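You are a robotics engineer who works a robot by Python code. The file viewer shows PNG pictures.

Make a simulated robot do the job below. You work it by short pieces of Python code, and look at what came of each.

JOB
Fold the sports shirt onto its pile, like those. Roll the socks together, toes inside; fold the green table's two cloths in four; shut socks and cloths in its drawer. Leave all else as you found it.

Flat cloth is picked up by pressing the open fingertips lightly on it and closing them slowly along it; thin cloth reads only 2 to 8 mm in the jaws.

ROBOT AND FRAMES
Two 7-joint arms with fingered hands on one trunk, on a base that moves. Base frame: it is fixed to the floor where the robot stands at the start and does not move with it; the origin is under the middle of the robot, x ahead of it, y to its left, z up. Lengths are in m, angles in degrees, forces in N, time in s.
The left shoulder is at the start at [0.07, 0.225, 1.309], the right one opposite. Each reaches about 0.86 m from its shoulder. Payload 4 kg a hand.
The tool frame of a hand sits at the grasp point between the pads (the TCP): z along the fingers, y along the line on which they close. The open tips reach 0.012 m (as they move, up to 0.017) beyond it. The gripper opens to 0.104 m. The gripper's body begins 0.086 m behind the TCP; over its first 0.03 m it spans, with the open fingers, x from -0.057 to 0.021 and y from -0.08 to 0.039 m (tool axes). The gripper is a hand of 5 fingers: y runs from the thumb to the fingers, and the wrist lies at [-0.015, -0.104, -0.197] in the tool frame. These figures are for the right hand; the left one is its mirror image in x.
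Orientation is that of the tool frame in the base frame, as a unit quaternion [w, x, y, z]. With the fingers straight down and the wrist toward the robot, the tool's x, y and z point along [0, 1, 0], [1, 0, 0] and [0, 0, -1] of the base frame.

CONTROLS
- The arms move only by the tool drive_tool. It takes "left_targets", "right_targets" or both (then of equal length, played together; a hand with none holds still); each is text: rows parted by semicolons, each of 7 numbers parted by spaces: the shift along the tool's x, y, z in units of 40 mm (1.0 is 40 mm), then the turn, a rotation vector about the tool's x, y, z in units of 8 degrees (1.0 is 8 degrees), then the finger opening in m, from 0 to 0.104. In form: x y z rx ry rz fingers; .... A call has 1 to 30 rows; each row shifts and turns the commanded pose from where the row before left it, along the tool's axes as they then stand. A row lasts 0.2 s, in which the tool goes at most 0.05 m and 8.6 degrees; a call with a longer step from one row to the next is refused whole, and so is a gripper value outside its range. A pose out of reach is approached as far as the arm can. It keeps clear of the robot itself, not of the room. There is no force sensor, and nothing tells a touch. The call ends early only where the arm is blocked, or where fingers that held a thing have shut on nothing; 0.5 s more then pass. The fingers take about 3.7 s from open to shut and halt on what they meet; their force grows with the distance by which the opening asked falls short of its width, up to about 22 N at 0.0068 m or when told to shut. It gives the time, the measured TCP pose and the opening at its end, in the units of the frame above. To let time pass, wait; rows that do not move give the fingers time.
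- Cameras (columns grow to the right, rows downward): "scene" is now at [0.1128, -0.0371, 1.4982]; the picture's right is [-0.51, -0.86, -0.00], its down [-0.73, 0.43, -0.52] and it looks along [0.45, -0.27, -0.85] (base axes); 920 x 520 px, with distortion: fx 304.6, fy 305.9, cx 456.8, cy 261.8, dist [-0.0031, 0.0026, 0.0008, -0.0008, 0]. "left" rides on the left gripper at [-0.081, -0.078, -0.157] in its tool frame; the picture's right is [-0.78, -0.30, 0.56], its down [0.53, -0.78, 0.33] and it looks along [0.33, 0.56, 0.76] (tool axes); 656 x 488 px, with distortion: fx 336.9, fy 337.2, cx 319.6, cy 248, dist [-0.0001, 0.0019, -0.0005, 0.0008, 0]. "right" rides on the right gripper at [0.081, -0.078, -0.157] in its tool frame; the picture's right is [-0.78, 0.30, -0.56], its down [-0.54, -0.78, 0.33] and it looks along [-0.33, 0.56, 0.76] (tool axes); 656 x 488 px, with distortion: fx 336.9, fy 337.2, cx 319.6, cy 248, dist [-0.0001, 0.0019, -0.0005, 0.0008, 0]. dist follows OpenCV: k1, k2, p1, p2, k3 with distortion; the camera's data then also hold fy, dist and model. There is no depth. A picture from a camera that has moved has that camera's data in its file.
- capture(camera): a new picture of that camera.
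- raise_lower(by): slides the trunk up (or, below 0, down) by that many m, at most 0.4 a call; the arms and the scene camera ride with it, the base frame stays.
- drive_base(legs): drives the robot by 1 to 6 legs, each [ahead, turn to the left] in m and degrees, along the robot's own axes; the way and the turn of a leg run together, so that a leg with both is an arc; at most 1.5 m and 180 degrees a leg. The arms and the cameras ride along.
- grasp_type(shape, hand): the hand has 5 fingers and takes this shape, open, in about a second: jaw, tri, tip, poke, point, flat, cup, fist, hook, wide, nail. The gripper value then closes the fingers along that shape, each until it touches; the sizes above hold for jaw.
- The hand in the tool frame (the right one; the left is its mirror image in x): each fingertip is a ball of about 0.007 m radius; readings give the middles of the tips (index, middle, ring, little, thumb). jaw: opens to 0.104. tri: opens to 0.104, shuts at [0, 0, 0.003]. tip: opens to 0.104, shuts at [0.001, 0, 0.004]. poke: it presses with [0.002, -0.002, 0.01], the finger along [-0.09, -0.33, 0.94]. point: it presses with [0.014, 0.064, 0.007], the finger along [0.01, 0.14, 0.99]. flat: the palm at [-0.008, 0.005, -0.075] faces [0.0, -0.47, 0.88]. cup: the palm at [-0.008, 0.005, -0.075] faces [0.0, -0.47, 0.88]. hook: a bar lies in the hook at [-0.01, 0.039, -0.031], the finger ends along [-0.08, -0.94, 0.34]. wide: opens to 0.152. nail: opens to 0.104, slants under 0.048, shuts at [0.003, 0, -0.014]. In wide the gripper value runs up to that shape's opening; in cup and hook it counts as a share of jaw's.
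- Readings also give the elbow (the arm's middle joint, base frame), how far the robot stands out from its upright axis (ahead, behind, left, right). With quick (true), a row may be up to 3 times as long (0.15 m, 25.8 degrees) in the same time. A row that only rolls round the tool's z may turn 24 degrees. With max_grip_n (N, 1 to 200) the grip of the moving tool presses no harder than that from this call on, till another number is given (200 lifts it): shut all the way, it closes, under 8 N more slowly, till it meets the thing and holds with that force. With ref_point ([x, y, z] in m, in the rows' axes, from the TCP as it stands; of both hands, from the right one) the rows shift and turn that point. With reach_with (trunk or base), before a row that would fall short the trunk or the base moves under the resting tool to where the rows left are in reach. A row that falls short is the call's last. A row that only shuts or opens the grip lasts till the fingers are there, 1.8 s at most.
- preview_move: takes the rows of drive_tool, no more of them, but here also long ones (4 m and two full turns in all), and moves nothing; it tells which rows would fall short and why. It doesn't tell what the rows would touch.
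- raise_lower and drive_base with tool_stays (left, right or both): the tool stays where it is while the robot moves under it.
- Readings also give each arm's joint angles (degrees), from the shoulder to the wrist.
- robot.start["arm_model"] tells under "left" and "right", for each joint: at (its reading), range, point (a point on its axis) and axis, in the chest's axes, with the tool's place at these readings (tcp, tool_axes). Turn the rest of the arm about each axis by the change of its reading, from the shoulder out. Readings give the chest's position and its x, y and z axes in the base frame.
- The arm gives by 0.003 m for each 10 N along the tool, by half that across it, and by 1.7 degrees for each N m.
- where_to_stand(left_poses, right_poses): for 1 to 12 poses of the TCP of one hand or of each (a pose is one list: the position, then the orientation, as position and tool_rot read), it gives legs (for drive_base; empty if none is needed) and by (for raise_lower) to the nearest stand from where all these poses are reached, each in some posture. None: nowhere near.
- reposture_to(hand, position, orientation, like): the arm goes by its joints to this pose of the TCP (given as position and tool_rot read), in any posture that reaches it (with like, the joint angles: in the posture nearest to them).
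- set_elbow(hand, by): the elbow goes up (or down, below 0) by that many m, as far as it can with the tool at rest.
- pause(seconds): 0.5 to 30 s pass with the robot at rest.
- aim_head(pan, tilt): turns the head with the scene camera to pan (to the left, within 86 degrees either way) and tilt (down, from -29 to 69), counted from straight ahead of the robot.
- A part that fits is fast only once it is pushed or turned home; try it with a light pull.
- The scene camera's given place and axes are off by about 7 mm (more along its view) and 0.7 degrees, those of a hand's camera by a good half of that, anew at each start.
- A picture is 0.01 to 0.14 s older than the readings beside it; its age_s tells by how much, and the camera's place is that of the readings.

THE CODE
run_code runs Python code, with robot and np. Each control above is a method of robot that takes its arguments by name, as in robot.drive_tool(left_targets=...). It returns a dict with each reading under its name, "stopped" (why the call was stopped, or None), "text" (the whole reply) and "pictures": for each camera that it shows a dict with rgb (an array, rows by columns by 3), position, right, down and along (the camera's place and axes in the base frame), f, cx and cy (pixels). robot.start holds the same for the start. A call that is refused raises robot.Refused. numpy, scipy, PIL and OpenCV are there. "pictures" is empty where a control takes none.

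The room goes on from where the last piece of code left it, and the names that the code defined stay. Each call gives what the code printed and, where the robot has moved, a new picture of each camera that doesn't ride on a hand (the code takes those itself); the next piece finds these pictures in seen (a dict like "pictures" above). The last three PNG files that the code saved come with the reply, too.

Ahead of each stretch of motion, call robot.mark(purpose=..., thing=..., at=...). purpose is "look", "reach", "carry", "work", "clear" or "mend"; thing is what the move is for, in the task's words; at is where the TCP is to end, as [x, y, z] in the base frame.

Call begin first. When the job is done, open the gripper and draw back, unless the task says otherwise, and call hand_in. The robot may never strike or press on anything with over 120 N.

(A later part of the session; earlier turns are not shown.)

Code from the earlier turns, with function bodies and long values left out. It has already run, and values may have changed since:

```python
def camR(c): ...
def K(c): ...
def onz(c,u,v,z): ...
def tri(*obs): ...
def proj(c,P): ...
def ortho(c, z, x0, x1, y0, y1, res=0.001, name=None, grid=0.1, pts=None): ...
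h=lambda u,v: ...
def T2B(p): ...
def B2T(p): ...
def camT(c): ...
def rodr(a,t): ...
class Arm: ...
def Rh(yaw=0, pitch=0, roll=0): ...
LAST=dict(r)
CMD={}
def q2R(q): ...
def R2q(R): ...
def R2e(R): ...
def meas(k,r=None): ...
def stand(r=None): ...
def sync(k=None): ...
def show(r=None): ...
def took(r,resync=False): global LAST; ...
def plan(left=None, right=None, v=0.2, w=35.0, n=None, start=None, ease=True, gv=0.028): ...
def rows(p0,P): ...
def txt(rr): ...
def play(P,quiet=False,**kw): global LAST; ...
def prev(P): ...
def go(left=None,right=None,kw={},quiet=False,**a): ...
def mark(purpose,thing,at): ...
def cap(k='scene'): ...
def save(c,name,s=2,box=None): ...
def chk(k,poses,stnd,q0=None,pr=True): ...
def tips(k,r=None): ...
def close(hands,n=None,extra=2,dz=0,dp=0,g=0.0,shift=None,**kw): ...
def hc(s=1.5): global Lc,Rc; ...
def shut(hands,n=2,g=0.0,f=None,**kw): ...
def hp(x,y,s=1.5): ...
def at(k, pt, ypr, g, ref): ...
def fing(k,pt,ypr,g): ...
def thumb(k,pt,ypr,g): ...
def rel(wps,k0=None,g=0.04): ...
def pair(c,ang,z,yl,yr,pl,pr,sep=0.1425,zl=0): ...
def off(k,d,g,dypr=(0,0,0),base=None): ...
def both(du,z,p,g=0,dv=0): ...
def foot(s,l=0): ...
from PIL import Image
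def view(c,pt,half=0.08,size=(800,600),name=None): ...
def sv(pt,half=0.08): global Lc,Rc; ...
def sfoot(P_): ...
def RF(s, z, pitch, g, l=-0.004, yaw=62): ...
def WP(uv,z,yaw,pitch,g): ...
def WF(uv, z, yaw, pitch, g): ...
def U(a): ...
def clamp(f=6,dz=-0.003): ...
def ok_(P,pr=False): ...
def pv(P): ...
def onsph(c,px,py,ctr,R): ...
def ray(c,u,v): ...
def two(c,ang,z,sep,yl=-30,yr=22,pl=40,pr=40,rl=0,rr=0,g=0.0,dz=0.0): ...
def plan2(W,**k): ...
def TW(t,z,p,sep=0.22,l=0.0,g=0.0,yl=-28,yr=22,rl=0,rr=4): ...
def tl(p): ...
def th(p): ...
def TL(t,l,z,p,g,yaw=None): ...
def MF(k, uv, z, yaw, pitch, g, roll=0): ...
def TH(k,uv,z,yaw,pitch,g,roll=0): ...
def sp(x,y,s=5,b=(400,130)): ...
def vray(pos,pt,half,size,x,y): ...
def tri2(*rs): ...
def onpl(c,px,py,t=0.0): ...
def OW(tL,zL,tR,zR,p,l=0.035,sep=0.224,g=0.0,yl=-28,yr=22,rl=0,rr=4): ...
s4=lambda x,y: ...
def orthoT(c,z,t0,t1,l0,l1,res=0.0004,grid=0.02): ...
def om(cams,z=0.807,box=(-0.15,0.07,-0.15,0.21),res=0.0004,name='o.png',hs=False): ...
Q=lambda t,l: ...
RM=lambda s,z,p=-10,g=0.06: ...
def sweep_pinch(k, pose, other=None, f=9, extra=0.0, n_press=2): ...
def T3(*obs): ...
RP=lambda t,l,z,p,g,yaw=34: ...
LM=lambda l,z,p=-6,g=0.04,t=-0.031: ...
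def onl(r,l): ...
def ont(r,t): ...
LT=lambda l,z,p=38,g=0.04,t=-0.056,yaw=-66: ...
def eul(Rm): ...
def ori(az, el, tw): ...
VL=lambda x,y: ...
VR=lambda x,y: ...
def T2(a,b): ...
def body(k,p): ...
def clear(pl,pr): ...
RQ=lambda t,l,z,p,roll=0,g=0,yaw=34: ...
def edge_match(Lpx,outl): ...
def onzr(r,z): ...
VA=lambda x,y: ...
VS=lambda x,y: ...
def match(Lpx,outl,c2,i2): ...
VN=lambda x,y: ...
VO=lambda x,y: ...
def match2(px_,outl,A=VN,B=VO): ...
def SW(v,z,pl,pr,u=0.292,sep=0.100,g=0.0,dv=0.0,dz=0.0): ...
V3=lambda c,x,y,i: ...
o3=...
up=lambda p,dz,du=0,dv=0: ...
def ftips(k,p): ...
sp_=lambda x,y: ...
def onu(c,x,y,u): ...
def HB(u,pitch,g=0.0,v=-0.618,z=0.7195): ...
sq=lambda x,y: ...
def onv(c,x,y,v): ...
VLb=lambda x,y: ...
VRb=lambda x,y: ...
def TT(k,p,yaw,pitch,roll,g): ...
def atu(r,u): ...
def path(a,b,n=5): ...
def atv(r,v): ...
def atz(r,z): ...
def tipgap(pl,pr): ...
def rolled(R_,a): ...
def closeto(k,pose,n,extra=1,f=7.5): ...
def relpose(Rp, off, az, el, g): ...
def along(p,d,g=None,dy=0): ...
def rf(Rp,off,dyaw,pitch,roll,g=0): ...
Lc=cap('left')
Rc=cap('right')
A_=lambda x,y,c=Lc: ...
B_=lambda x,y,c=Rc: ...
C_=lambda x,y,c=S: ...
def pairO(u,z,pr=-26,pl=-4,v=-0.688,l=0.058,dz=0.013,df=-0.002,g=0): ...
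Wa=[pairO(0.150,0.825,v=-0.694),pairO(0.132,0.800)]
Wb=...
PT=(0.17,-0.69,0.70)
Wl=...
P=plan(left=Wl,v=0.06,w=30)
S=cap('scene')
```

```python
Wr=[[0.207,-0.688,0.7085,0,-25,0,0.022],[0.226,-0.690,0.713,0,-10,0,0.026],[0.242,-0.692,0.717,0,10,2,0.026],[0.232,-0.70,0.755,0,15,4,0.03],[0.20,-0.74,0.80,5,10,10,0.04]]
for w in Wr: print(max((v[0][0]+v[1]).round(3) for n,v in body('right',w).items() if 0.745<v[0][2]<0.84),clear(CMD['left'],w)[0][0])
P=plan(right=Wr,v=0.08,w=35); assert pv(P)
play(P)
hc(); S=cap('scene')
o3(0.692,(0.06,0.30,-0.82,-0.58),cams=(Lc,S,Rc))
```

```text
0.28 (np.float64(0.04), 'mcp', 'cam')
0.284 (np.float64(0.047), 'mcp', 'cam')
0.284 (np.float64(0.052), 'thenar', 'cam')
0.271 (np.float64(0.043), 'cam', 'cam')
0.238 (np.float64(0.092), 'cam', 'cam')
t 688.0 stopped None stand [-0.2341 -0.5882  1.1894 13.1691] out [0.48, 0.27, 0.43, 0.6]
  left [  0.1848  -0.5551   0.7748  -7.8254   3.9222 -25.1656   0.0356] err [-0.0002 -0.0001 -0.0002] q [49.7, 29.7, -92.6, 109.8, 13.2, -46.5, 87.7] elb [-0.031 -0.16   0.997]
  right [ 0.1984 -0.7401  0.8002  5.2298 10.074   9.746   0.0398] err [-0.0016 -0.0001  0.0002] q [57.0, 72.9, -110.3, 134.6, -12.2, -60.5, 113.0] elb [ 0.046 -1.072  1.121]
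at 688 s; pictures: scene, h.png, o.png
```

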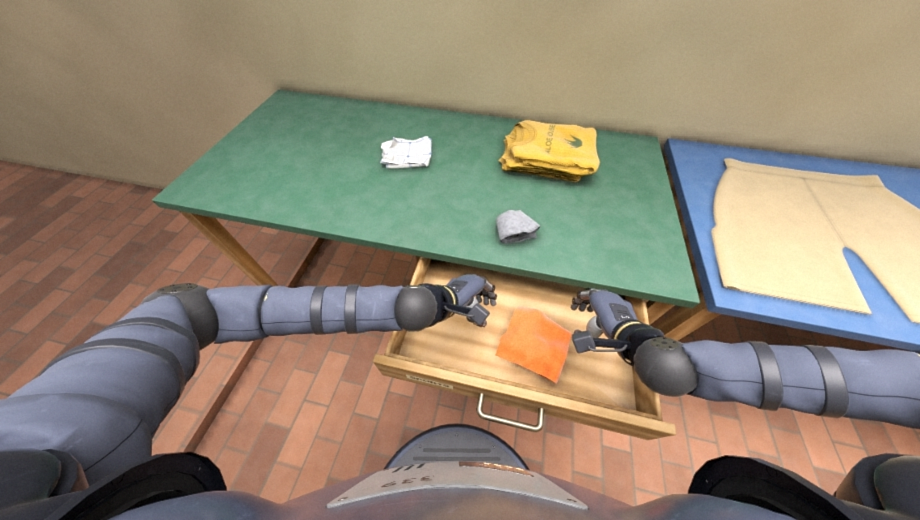

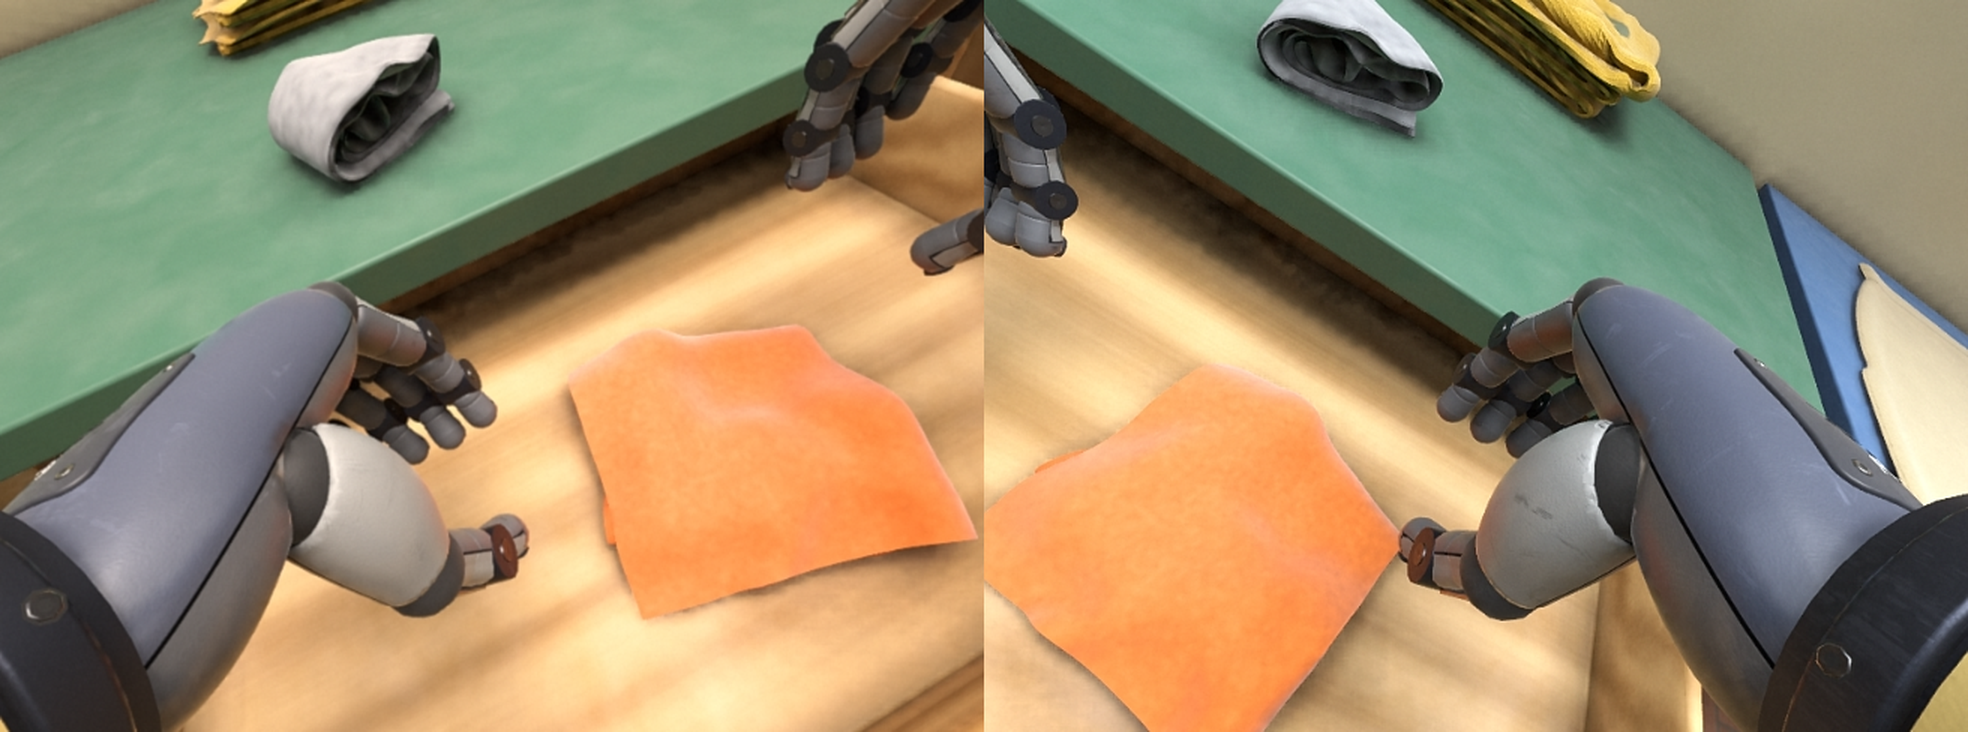

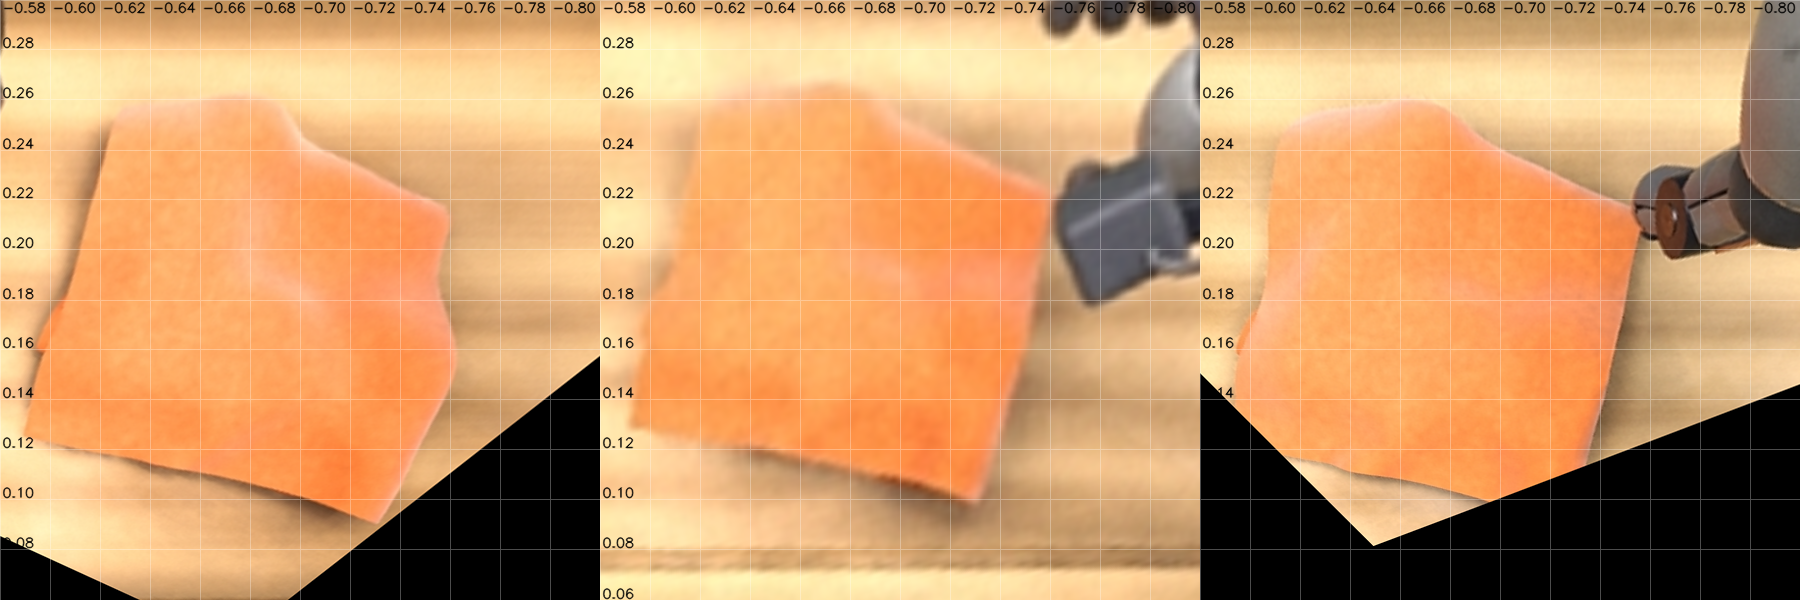

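```python
Rv=[0.195,-0.775,0.755,62,22,0,0.03]
print({n:np.round(np.r_[v[0][:2],v[0][2]-v[1]],3).tolist() for n,v in body('right',Rv).items() if n in('cam','wrist','ring','thenar')})
P=plan(right=[Rv],v=0.12,w=40); assert pv(P)
mark('work','orange cloth',Rv)
play(P)
hc(); S=cap('scene')
PT=(0.16,-0.70,0.70)
Image.fromarray(np.hstack([view(Lc,PT,0.11,(900,750)),view(Rc,PT,0.11,(1000,750))])).save('v.png')
print(Rc['position'])
```

```text
{'cam': [0.062, -0.853, 0.843], 'wrist': [0.128, -0.932, 0.854], 'ring': [0.151, -0.889, 0.828], 'thenar': [0.165, -0.832, 0.774]}
t 690.6 stopped None stand [-0.2341 -0.5881  1.1888 13.1641] out [0.48, 0.27, 0.43, 0.61]
  left [  0.1848  -0.5552   0.7749  -7.8254   3.9222 -25.1656   0.0356] err [-0.0002 -0.0002 -0.0001] q [49.7, 29.7, -92.6, 109.9, 13.2, -46.6, 87.7] elb [-0.031 -0.16   0.997]
  right [ 0.1943 -0.7753  0.755  61.799  21.8207 -0.1442  0.0314] err [-0.0007 -0.0003 -0.    ] q [83.6, 75.3, -146.2, 109.5, -113.6, -24.8, 172.3] elb [ 0.047 -1.078  1.162]
[ 0.0605 -0.8523  0.8714]
at 691 s; pictures: scene, h.png, v.png
```

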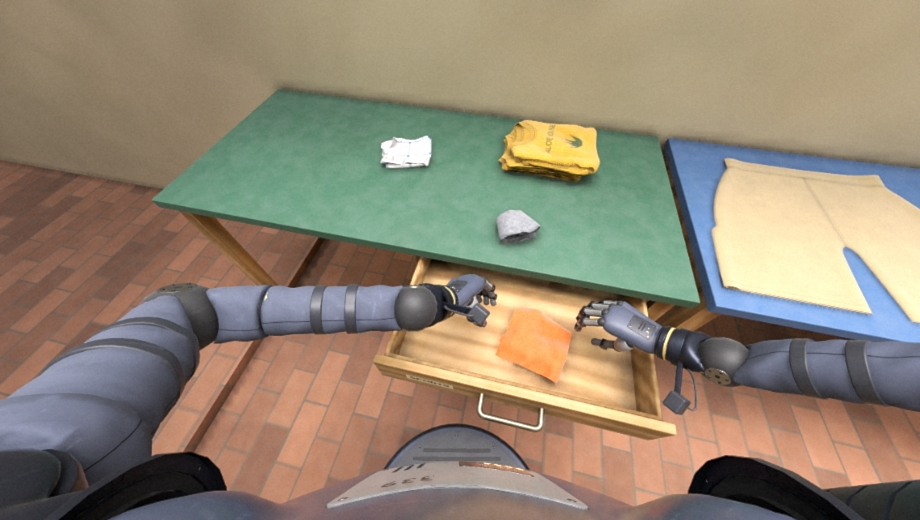

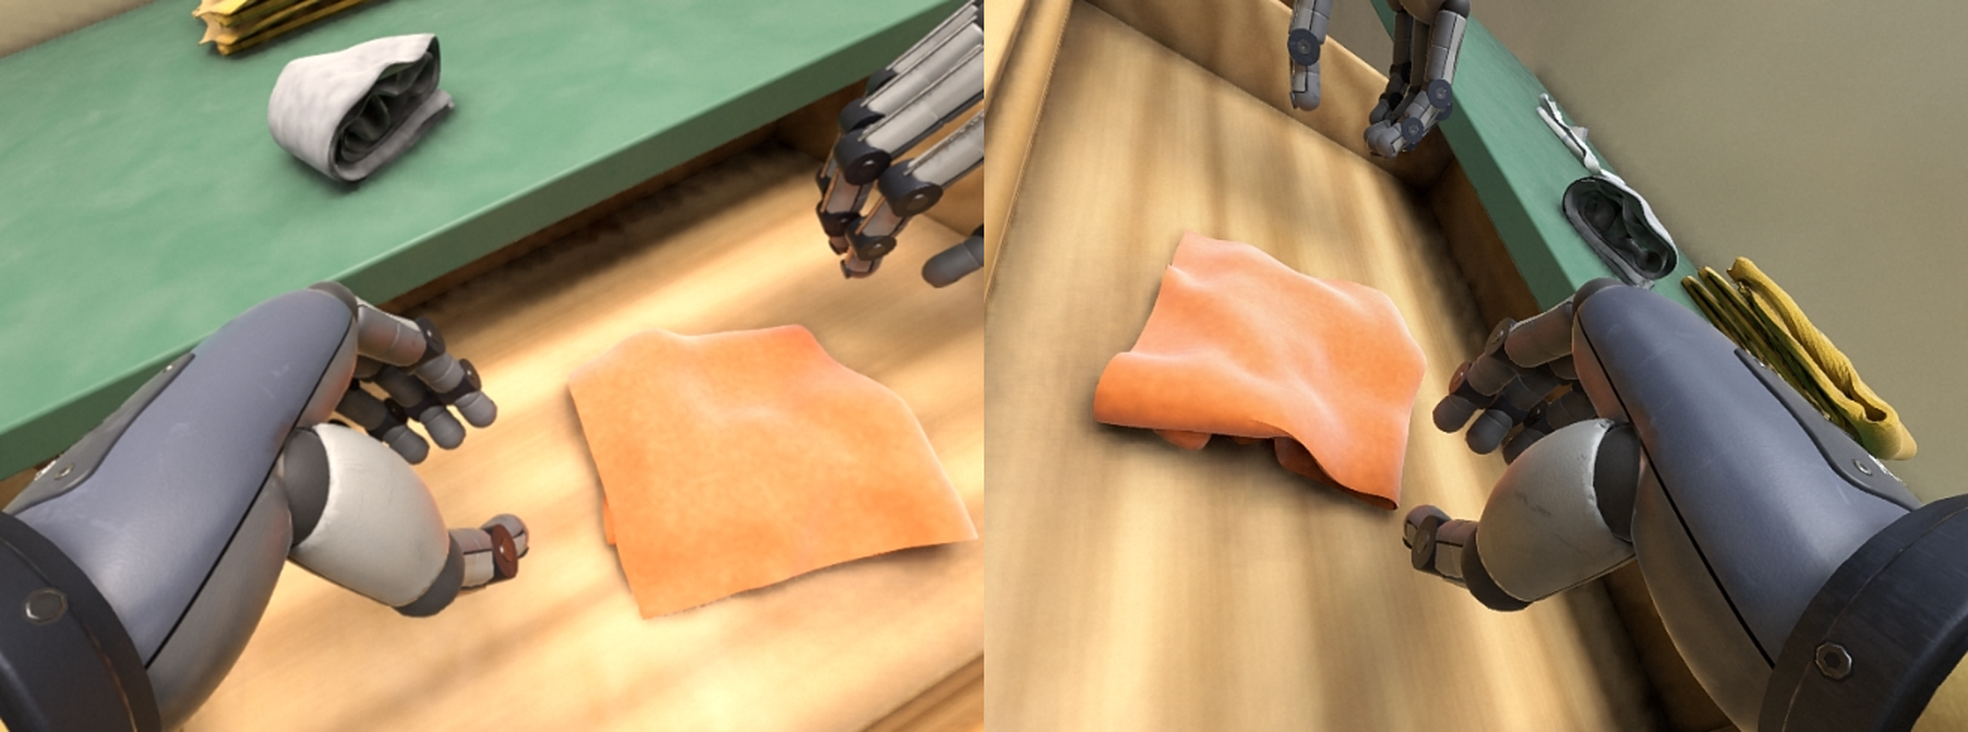

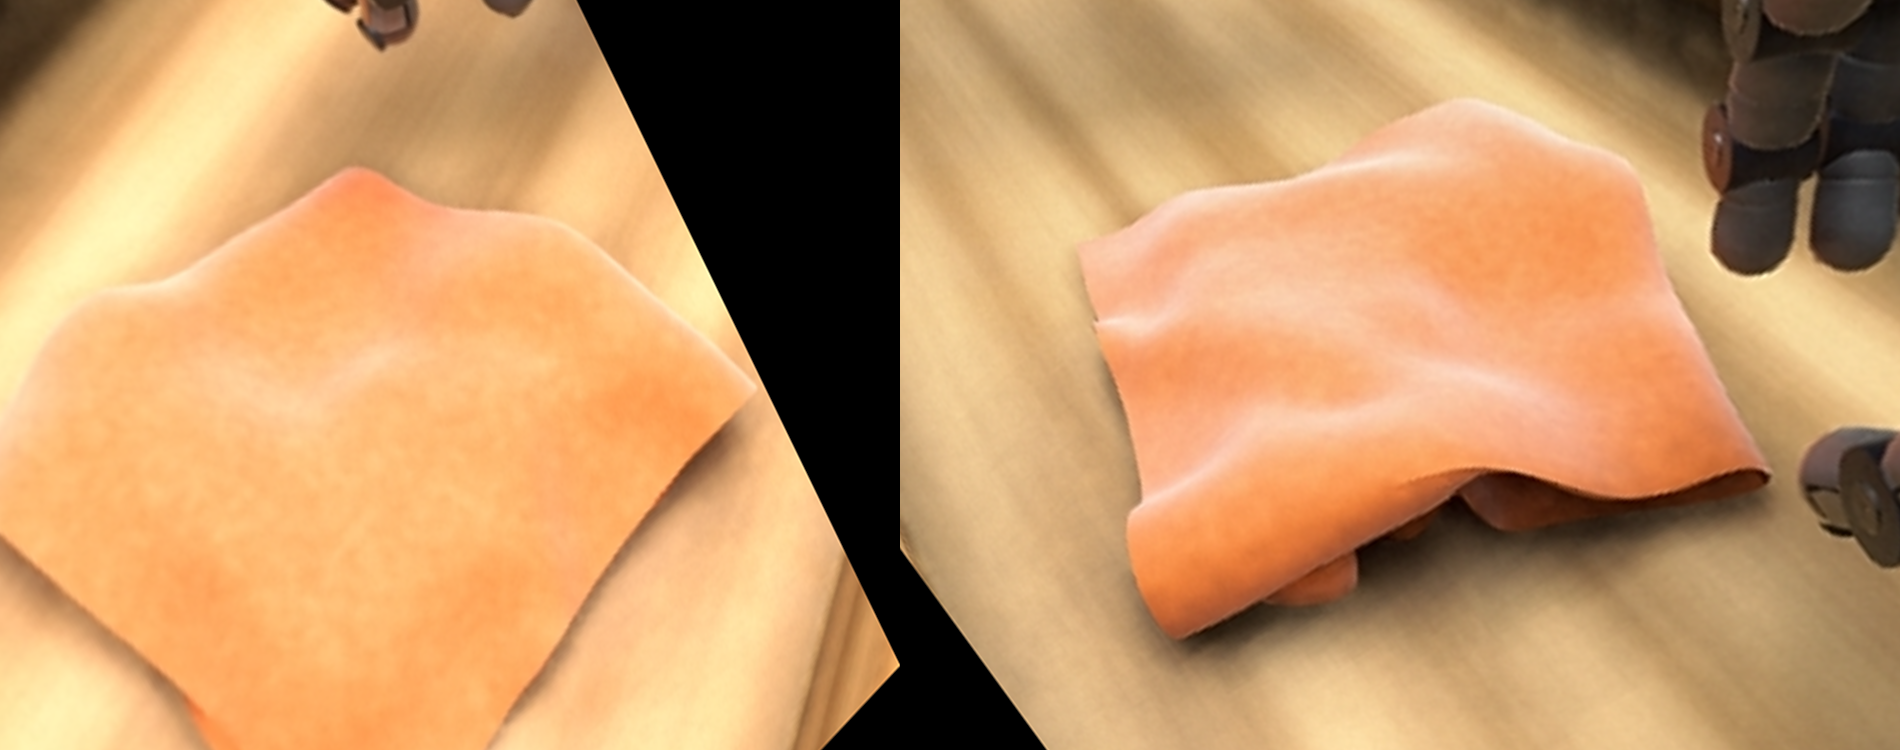

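```python
A_=lambda x,y,c=Lc:vray(c['position'],PT,0.11,(900,750),x,y)
B_=lambda x,y,c=Rc:vray(c['position'],PT,0.11,(1000,750),x-900,y)
print('corner',tri2(A_(355,168),B_(1768,475)),'arch',tri2(A_(560,222),B_(1470,470)),'end',tri2(A_(756,386),B_(1180,637)),'bump',tri2(A_(95,295),B_(1632,165)))
print('spine pts',[atz(B_(x,y),z).tolist() for x,y in ((1720,385),(1680,305)) for z in (0.69,0.70)],[atz(A_(x,y),z).tolist() for x,y in ((270,220),(180,275)) for z in (0.69,0.70)])
print('lobes',[atz(B_(x,y),0.685).tolist() for x,y in ((1275,602),(1350,590),(1410,538),(1500,528))])
yw=-24; g=0.042
G=MF('right',(0.2385,-0.744),0.6905,yw,-9,g); print(np.round(G,4),ftips('right',G).tolist())
Gc=list(np.array(G[:3])-np.r_[U(yw),0]*0.012+[0,0,0.001])+[yw,-6,0,0]
Wr=[[0.20,-0.755,0.755,20,6,0,0.04],up(G,0.02),G,Gc,[0.232,-0.735,0.708,yw,8,0,0],[0.275,-0.77,0.706,yw,22,0,0]]
for w in Wr: print(max([(v[0][0]+v[1]).round(3) for n,v in body('right',w).items() if 0.755<v[0][2]<0.84]+[0]))
Lw=[0.16,-0.47,0.785,-55,25,0,0.04]
print({n:np.round(np.r_[v[0][:2],v[0][2]-v[1]],3).tolist() for n,v in body('left',Lw).items() if n in('cam','wrist','ring','thenar')},clear(Lw,G)[0])
print(pv(plan(left=[Lw]*len(Wr),right=Wr,v=0.15,w=40)))
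```

```text
corner (array([ 0.215 , -0.7601,  0.6904]), [0.0007, 0.0007]) arch (array([ 0.148 , -0.7427,  0.7163]), [0.0006, 0.0006]) end (array([ 0.0909, -0.731 ,  0.6938]), [0.0007, 0.0007]) bump (array([ 0.2441, -0.679 ,  0.7134]), [0.0004, 0.0004])
spine pts [[0.2258, -0.7343, 0.69], [0.2167, -0.7408, 0.7], [0.2381, -0.708, 0.69], [0.2283, -0.7159, 0.7]] [[0.2291, -0.7339, 0.69], [0.2239, -0.7267, 0.7], [0.2422, -0.7071, 0.69], [0.2365, -0.701, 0.7]]
lobes [[0.1123, -0.7279, 0.685], [0.1262, -0.7335, 0.685], [0.1435, -0.7291, 0.685], [0.1607, -0.7372, 0.685]]
[  0.2183  -0.723    0.6988 -24.      -9.       0.       0.042 ] [[0.2455, -0.7281, 0.6899], [0.2389, -0.7432, 0.6905], [0.2318, -0.7604, 0.6942], [0.2307, -0.7745, 0.7048], [0.1917, -0.7111, 0.7004]]
0.263
0.27
0.27
0.255
0.261
0.284
{'cam': [0.015, -0.404, 0.866], 'wrist': [0.07, -0.316, 0.875], 'ring': [0.1, -0.357, 0.851], 'thenar': [0.121, -0.415, 0.8]} [(np.float64(0.104), 'pip', 'cam'), (np.float64(0.119), 'idx', 'cam')]
True
at 691 s; pictures: scene
```

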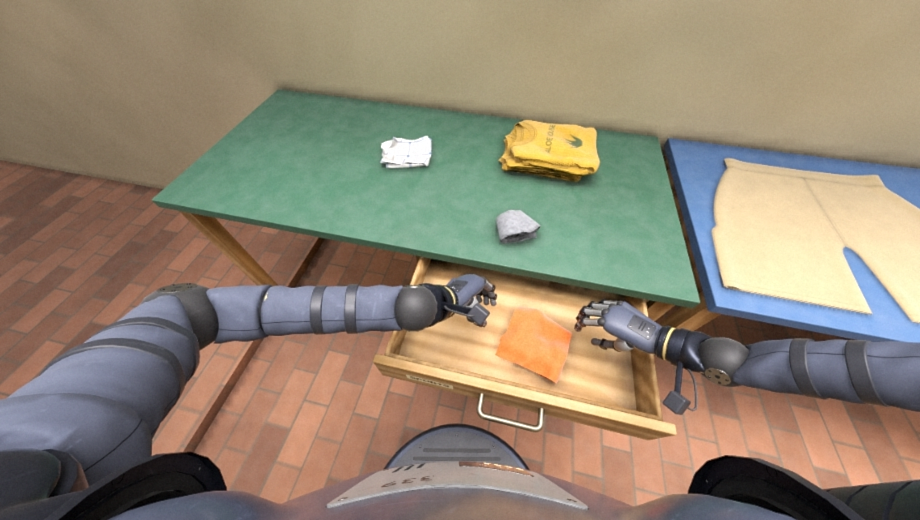

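```python
g=0.038
G=MF('right',(0.2445,-0.728),0.6905,yw,-7,g); print(np.round(G,4),ftips('right',G).tolist())
Wr=[[0.205,-0.745,0.755,20,6,0,0.038],up(G,0.028)]
L0=CMD['left']; P=plan(left=[list(L0+(np.array(Lw)-L0)*0.65),Lw],right=Wr,v=0.12,w=42)
print(min(clear(a,b)[0][0][0] for a,b in zip(P['left'],P['right']))); assert pv(P)
mark('mend','orange cloth',G)
play(P,quiet=True)
go(right=[G],v=0.05)
hc(); S=cap('scene')
Image.fromarray(np.hstack([view(Lc,(0.17,-0.66,0.70),0.11,(1000,750)),view(Rc,(0.21,-0.715,0.695),0.07,(900,750))])).save('v.png')
print(tips('right'))
```

```text
[  0.2258  -0.7077   0.6976 -24.      -7.       0.       0.038 ] [[0.2515, -0.7121, 0.6899], [0.2449, -0.7272, 0.6905], [0.2377, -0.7444, 0.6942], [0.2363, -0.7583, 0.705], [0.201, -0.6966, 0.698]]
0.095
t 694.9 stopped None stand [-0.2346 -0.588   1.1899 13.1641] out [0.47, 0.27, 0.53, 0.52]
  left [  0.1595  -0.4705   0.7848 -54.7399  25.1052  -0.1769   0.0399] err [-0.0005 -0.0005 -0.0002] q [57.2, 48.0, -103.1, 110.9, -2.3, -6.2, 58.1] elb [-0.08  -0.082  1.059]
  right [  0.2258  -0.7079   0.6996 -24.0396  -6.6777   0.1578   0.0388] err [ 0.     -0.0003  0.002 ] q [58.8, 45.6, -108.0, 110.6, 23.8, -78.7, 124.7] elb [ 0.137 -0.961  1.058]
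[[ 0.2507 -0.7121  0.6928]
 [ 0.2442 -0.7282  0.692 ]
 [ 0.2387 -0.7436  0.6963]
 [ 0.2354 -0.7583  0.7079]
 [ 0.2009 -0.6969  0.6993]]
at 695 s; pictures: scene, h.png, v.png
```

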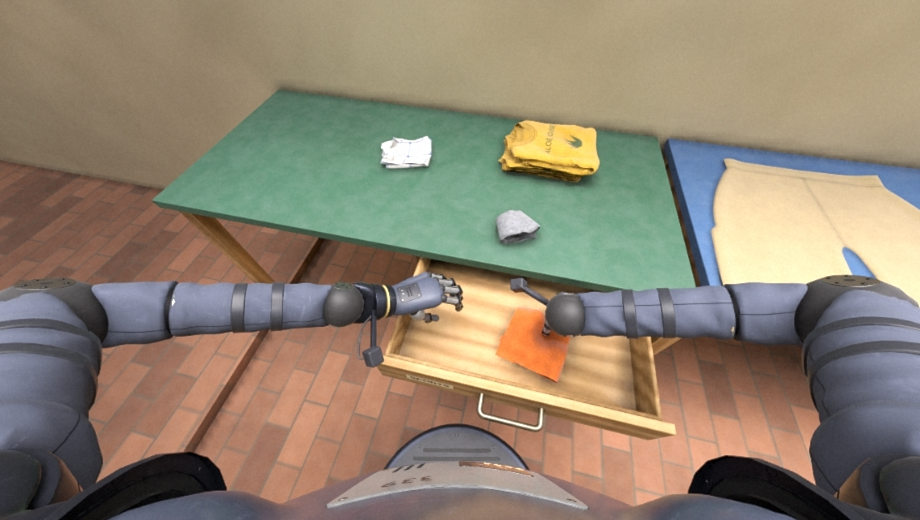

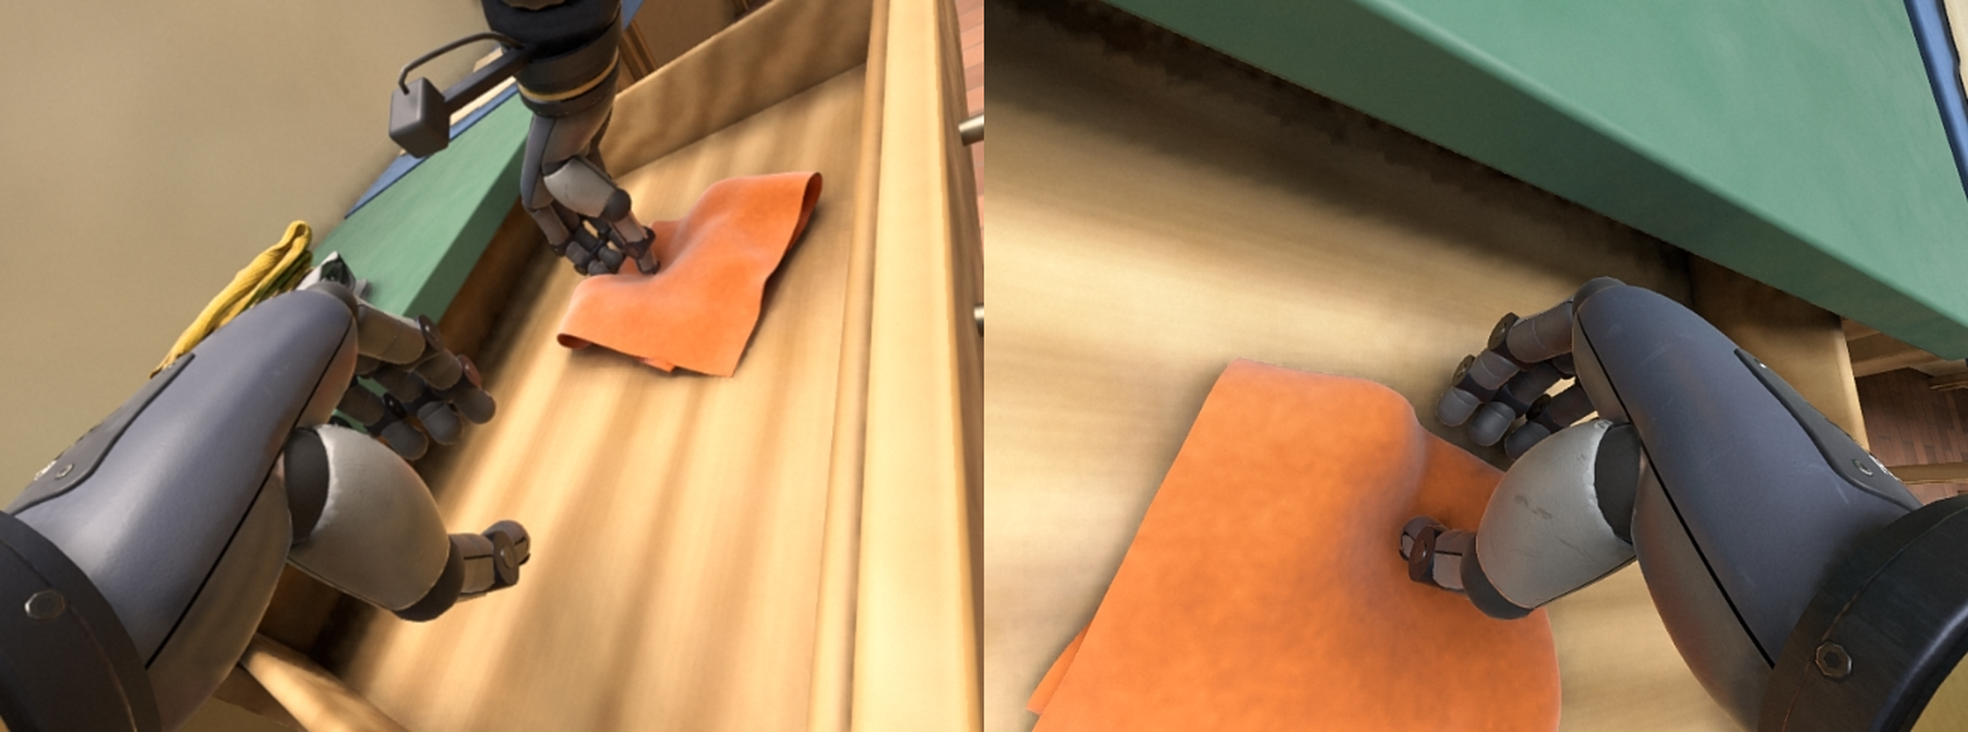

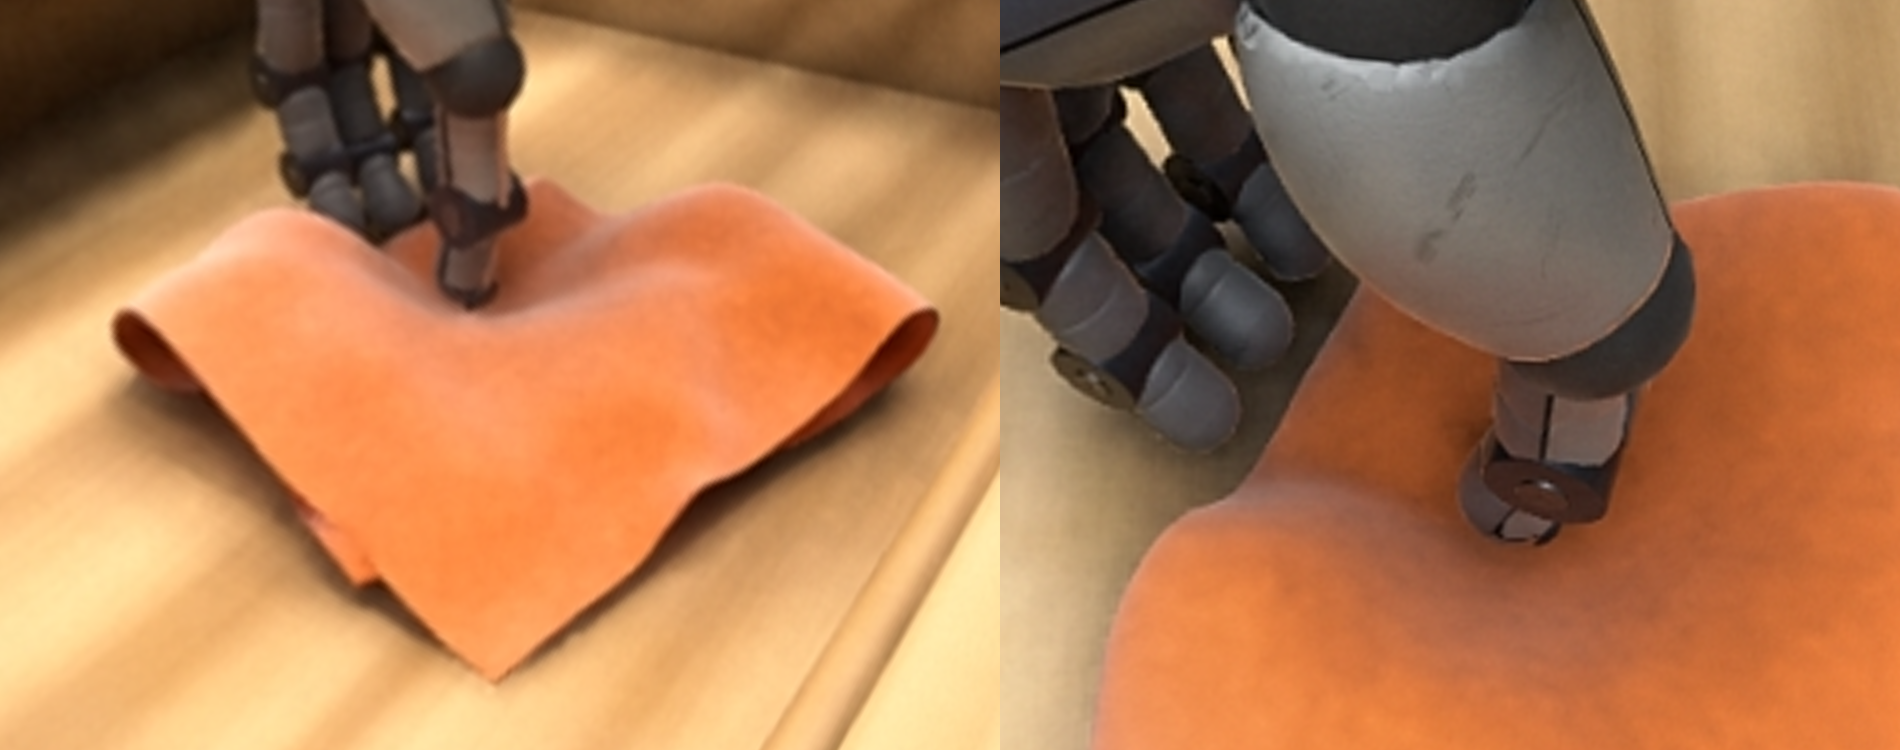

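```python
Gc=list(np.array(G[:3])-np.r_[U(yw),0]*0.015+[0,0,-0.0005])+[yw,-7,0,0]
closeto('right',Gc,7,1)
Lc=cap('left'); Rc=cap('right')
Image.fromarray(np.hstack([view(Lc,(0.20,-0.69,0.70),0.08,(1000,750)),view(Rc,(0.21,-0.705,0.70),0.07,(900,750))])).save('v.png')
```

```text
t 697.0 stopped None stand [-0.2342 -0.588   1.1898 13.1641] out [0.47, 0.27, 0.53, 0.52]
  left [  0.1598  -0.4704   0.7847 -54.7399  25.1052  -0.1769   0.0399] err [-0.0002 -0.0004 -0.0003] q [57.3, 48.0, -103.1, 110.9, -2.3, -6.2, 58.1] elb [-0.08  -0.082  1.059]
  right [  0.2128  -0.7023   0.6987 -24.2025  -6.8385   0.1361   0.    ] err [ 0.0006 -0.0007  0.0016] q [57.7, 44.9, -107.9, 112.0, 22.9, -80.7, 126.1] elb [ 0.135 -0.958  1.052]
right tips [[0.0062, 0.0075, 0.0051], [-0.0119, 0.0035, 0.0048], [-0.0277, 0.0, 0.0011], [-0.0417, 0.0022, -0.012], [0.0001, -0.0125, 0.0034]]
at 697 s; pictures: scene, v.png
```

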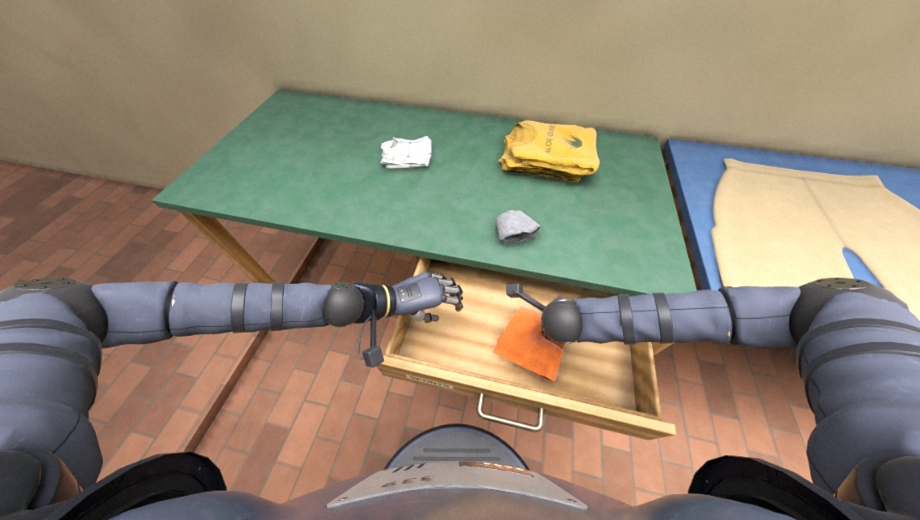

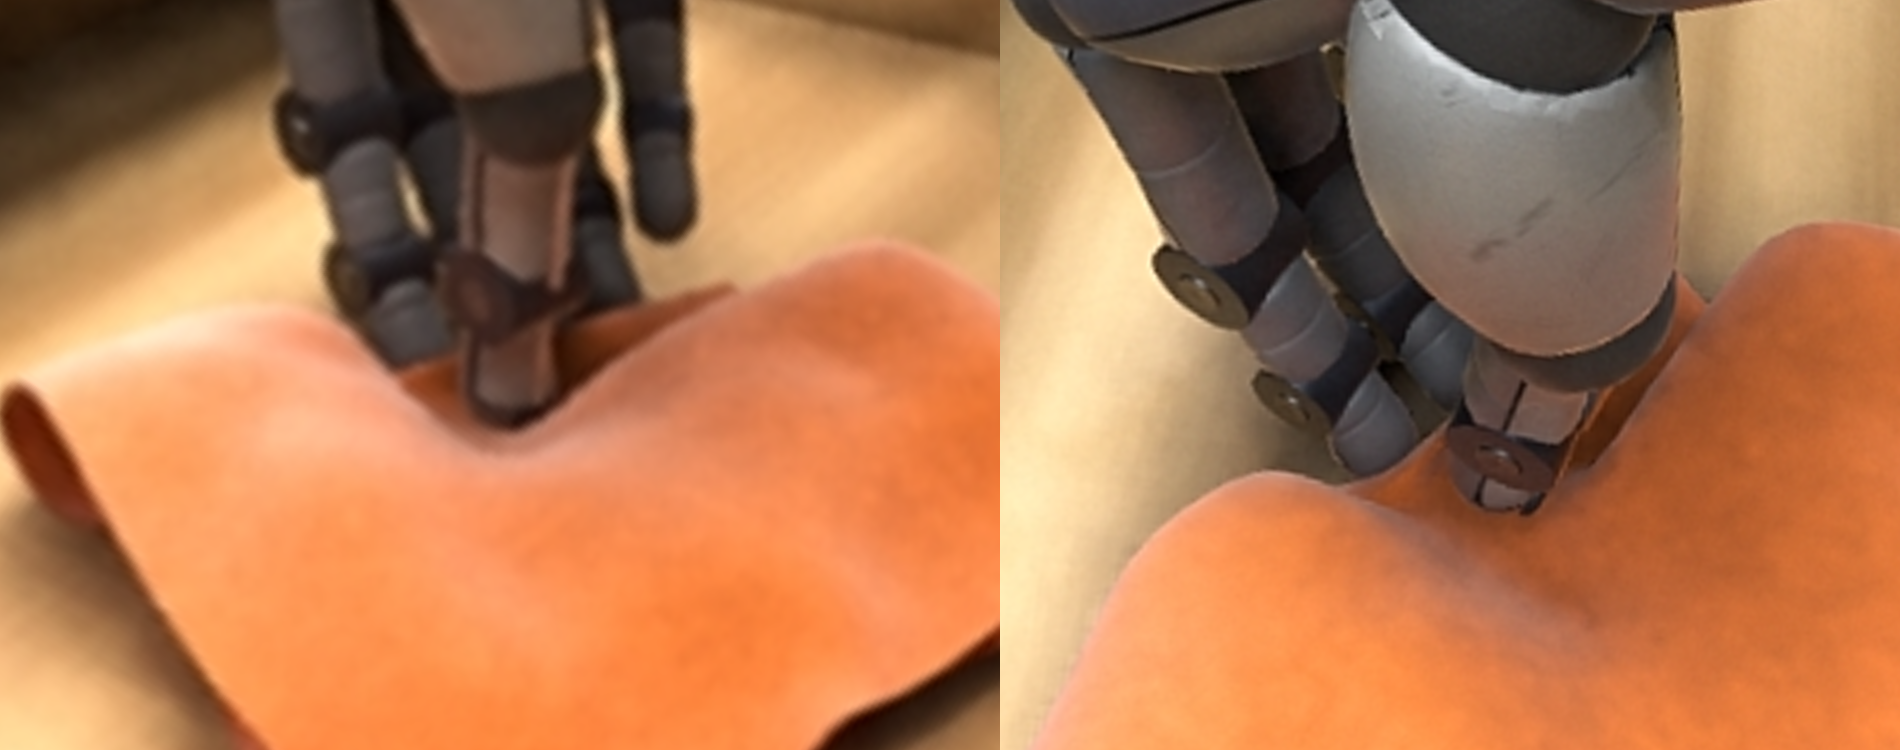

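```python
Wr=[[0.226,-0.708,0.710,yw,2,0,0],[0.252,-0.722,0.712,yw,14,0,0],[0.277,-0.738,0.707,yw,23,0,0]]
for w in Wr: print(max([(v[0][0]+v[1]).round(3) for n,v in body('right',w).items() if 0.755<v[0][2]<0.84]+[0]))
P=plan(right=Wr,v=0.06,w=30); assert pv(P)
mark('mend','orange cloth',Wr[-1])
play(P)
hc(); S=cap('scene'); print(LAST['right_fingertips'])
Image.fromarray(np.hstack([view(Lc,(0.21,-0.69,0.70),0.11,(700,700)),view(Rc,(0.22,-0.70,0.70),0.10,(700,700)),view(S,(0.21,-0.69,0.70),0.13,(600,700))])).save('v.png')
```

```text
0.263
0.283
0.301
t 699.6 stopped None stand [-0.2342 -0.5879  1.1893 13.1641] out [0.48, 0.27, 0.53, 0.5]
  left [  0.1598  -0.4703   0.7846 -54.7399  25.1052  -0.1769   0.0399] err [-0.0002 -0.0003 -0.0004] q [57.4, 48.0, -103.2, 111.0, -2.2, -6.2, 58.1] elb [-0.08  -0.082  1.059]
  right [  0.2759  -0.7384   0.7074 -24.0377  22.9879  -0.0224   0.    ] err [-0.0011 -0.0004  0.0004] q [55.2, 39.3, -115.5, 104.5, -2.5, -97.1, 135.1] elb [ 0.138 -0.933  1.03 ]
[[0.0059, 0.0022, 0.0046], [-0.011, 0.0005, 0.005], [-0.0277, 0.0, 0.0011], [-0.0417, 0.0022, -0.012], [0.0005, -0.0109, 0.0037]]
at 700 s; pictures: scene, h.png, v.png
```

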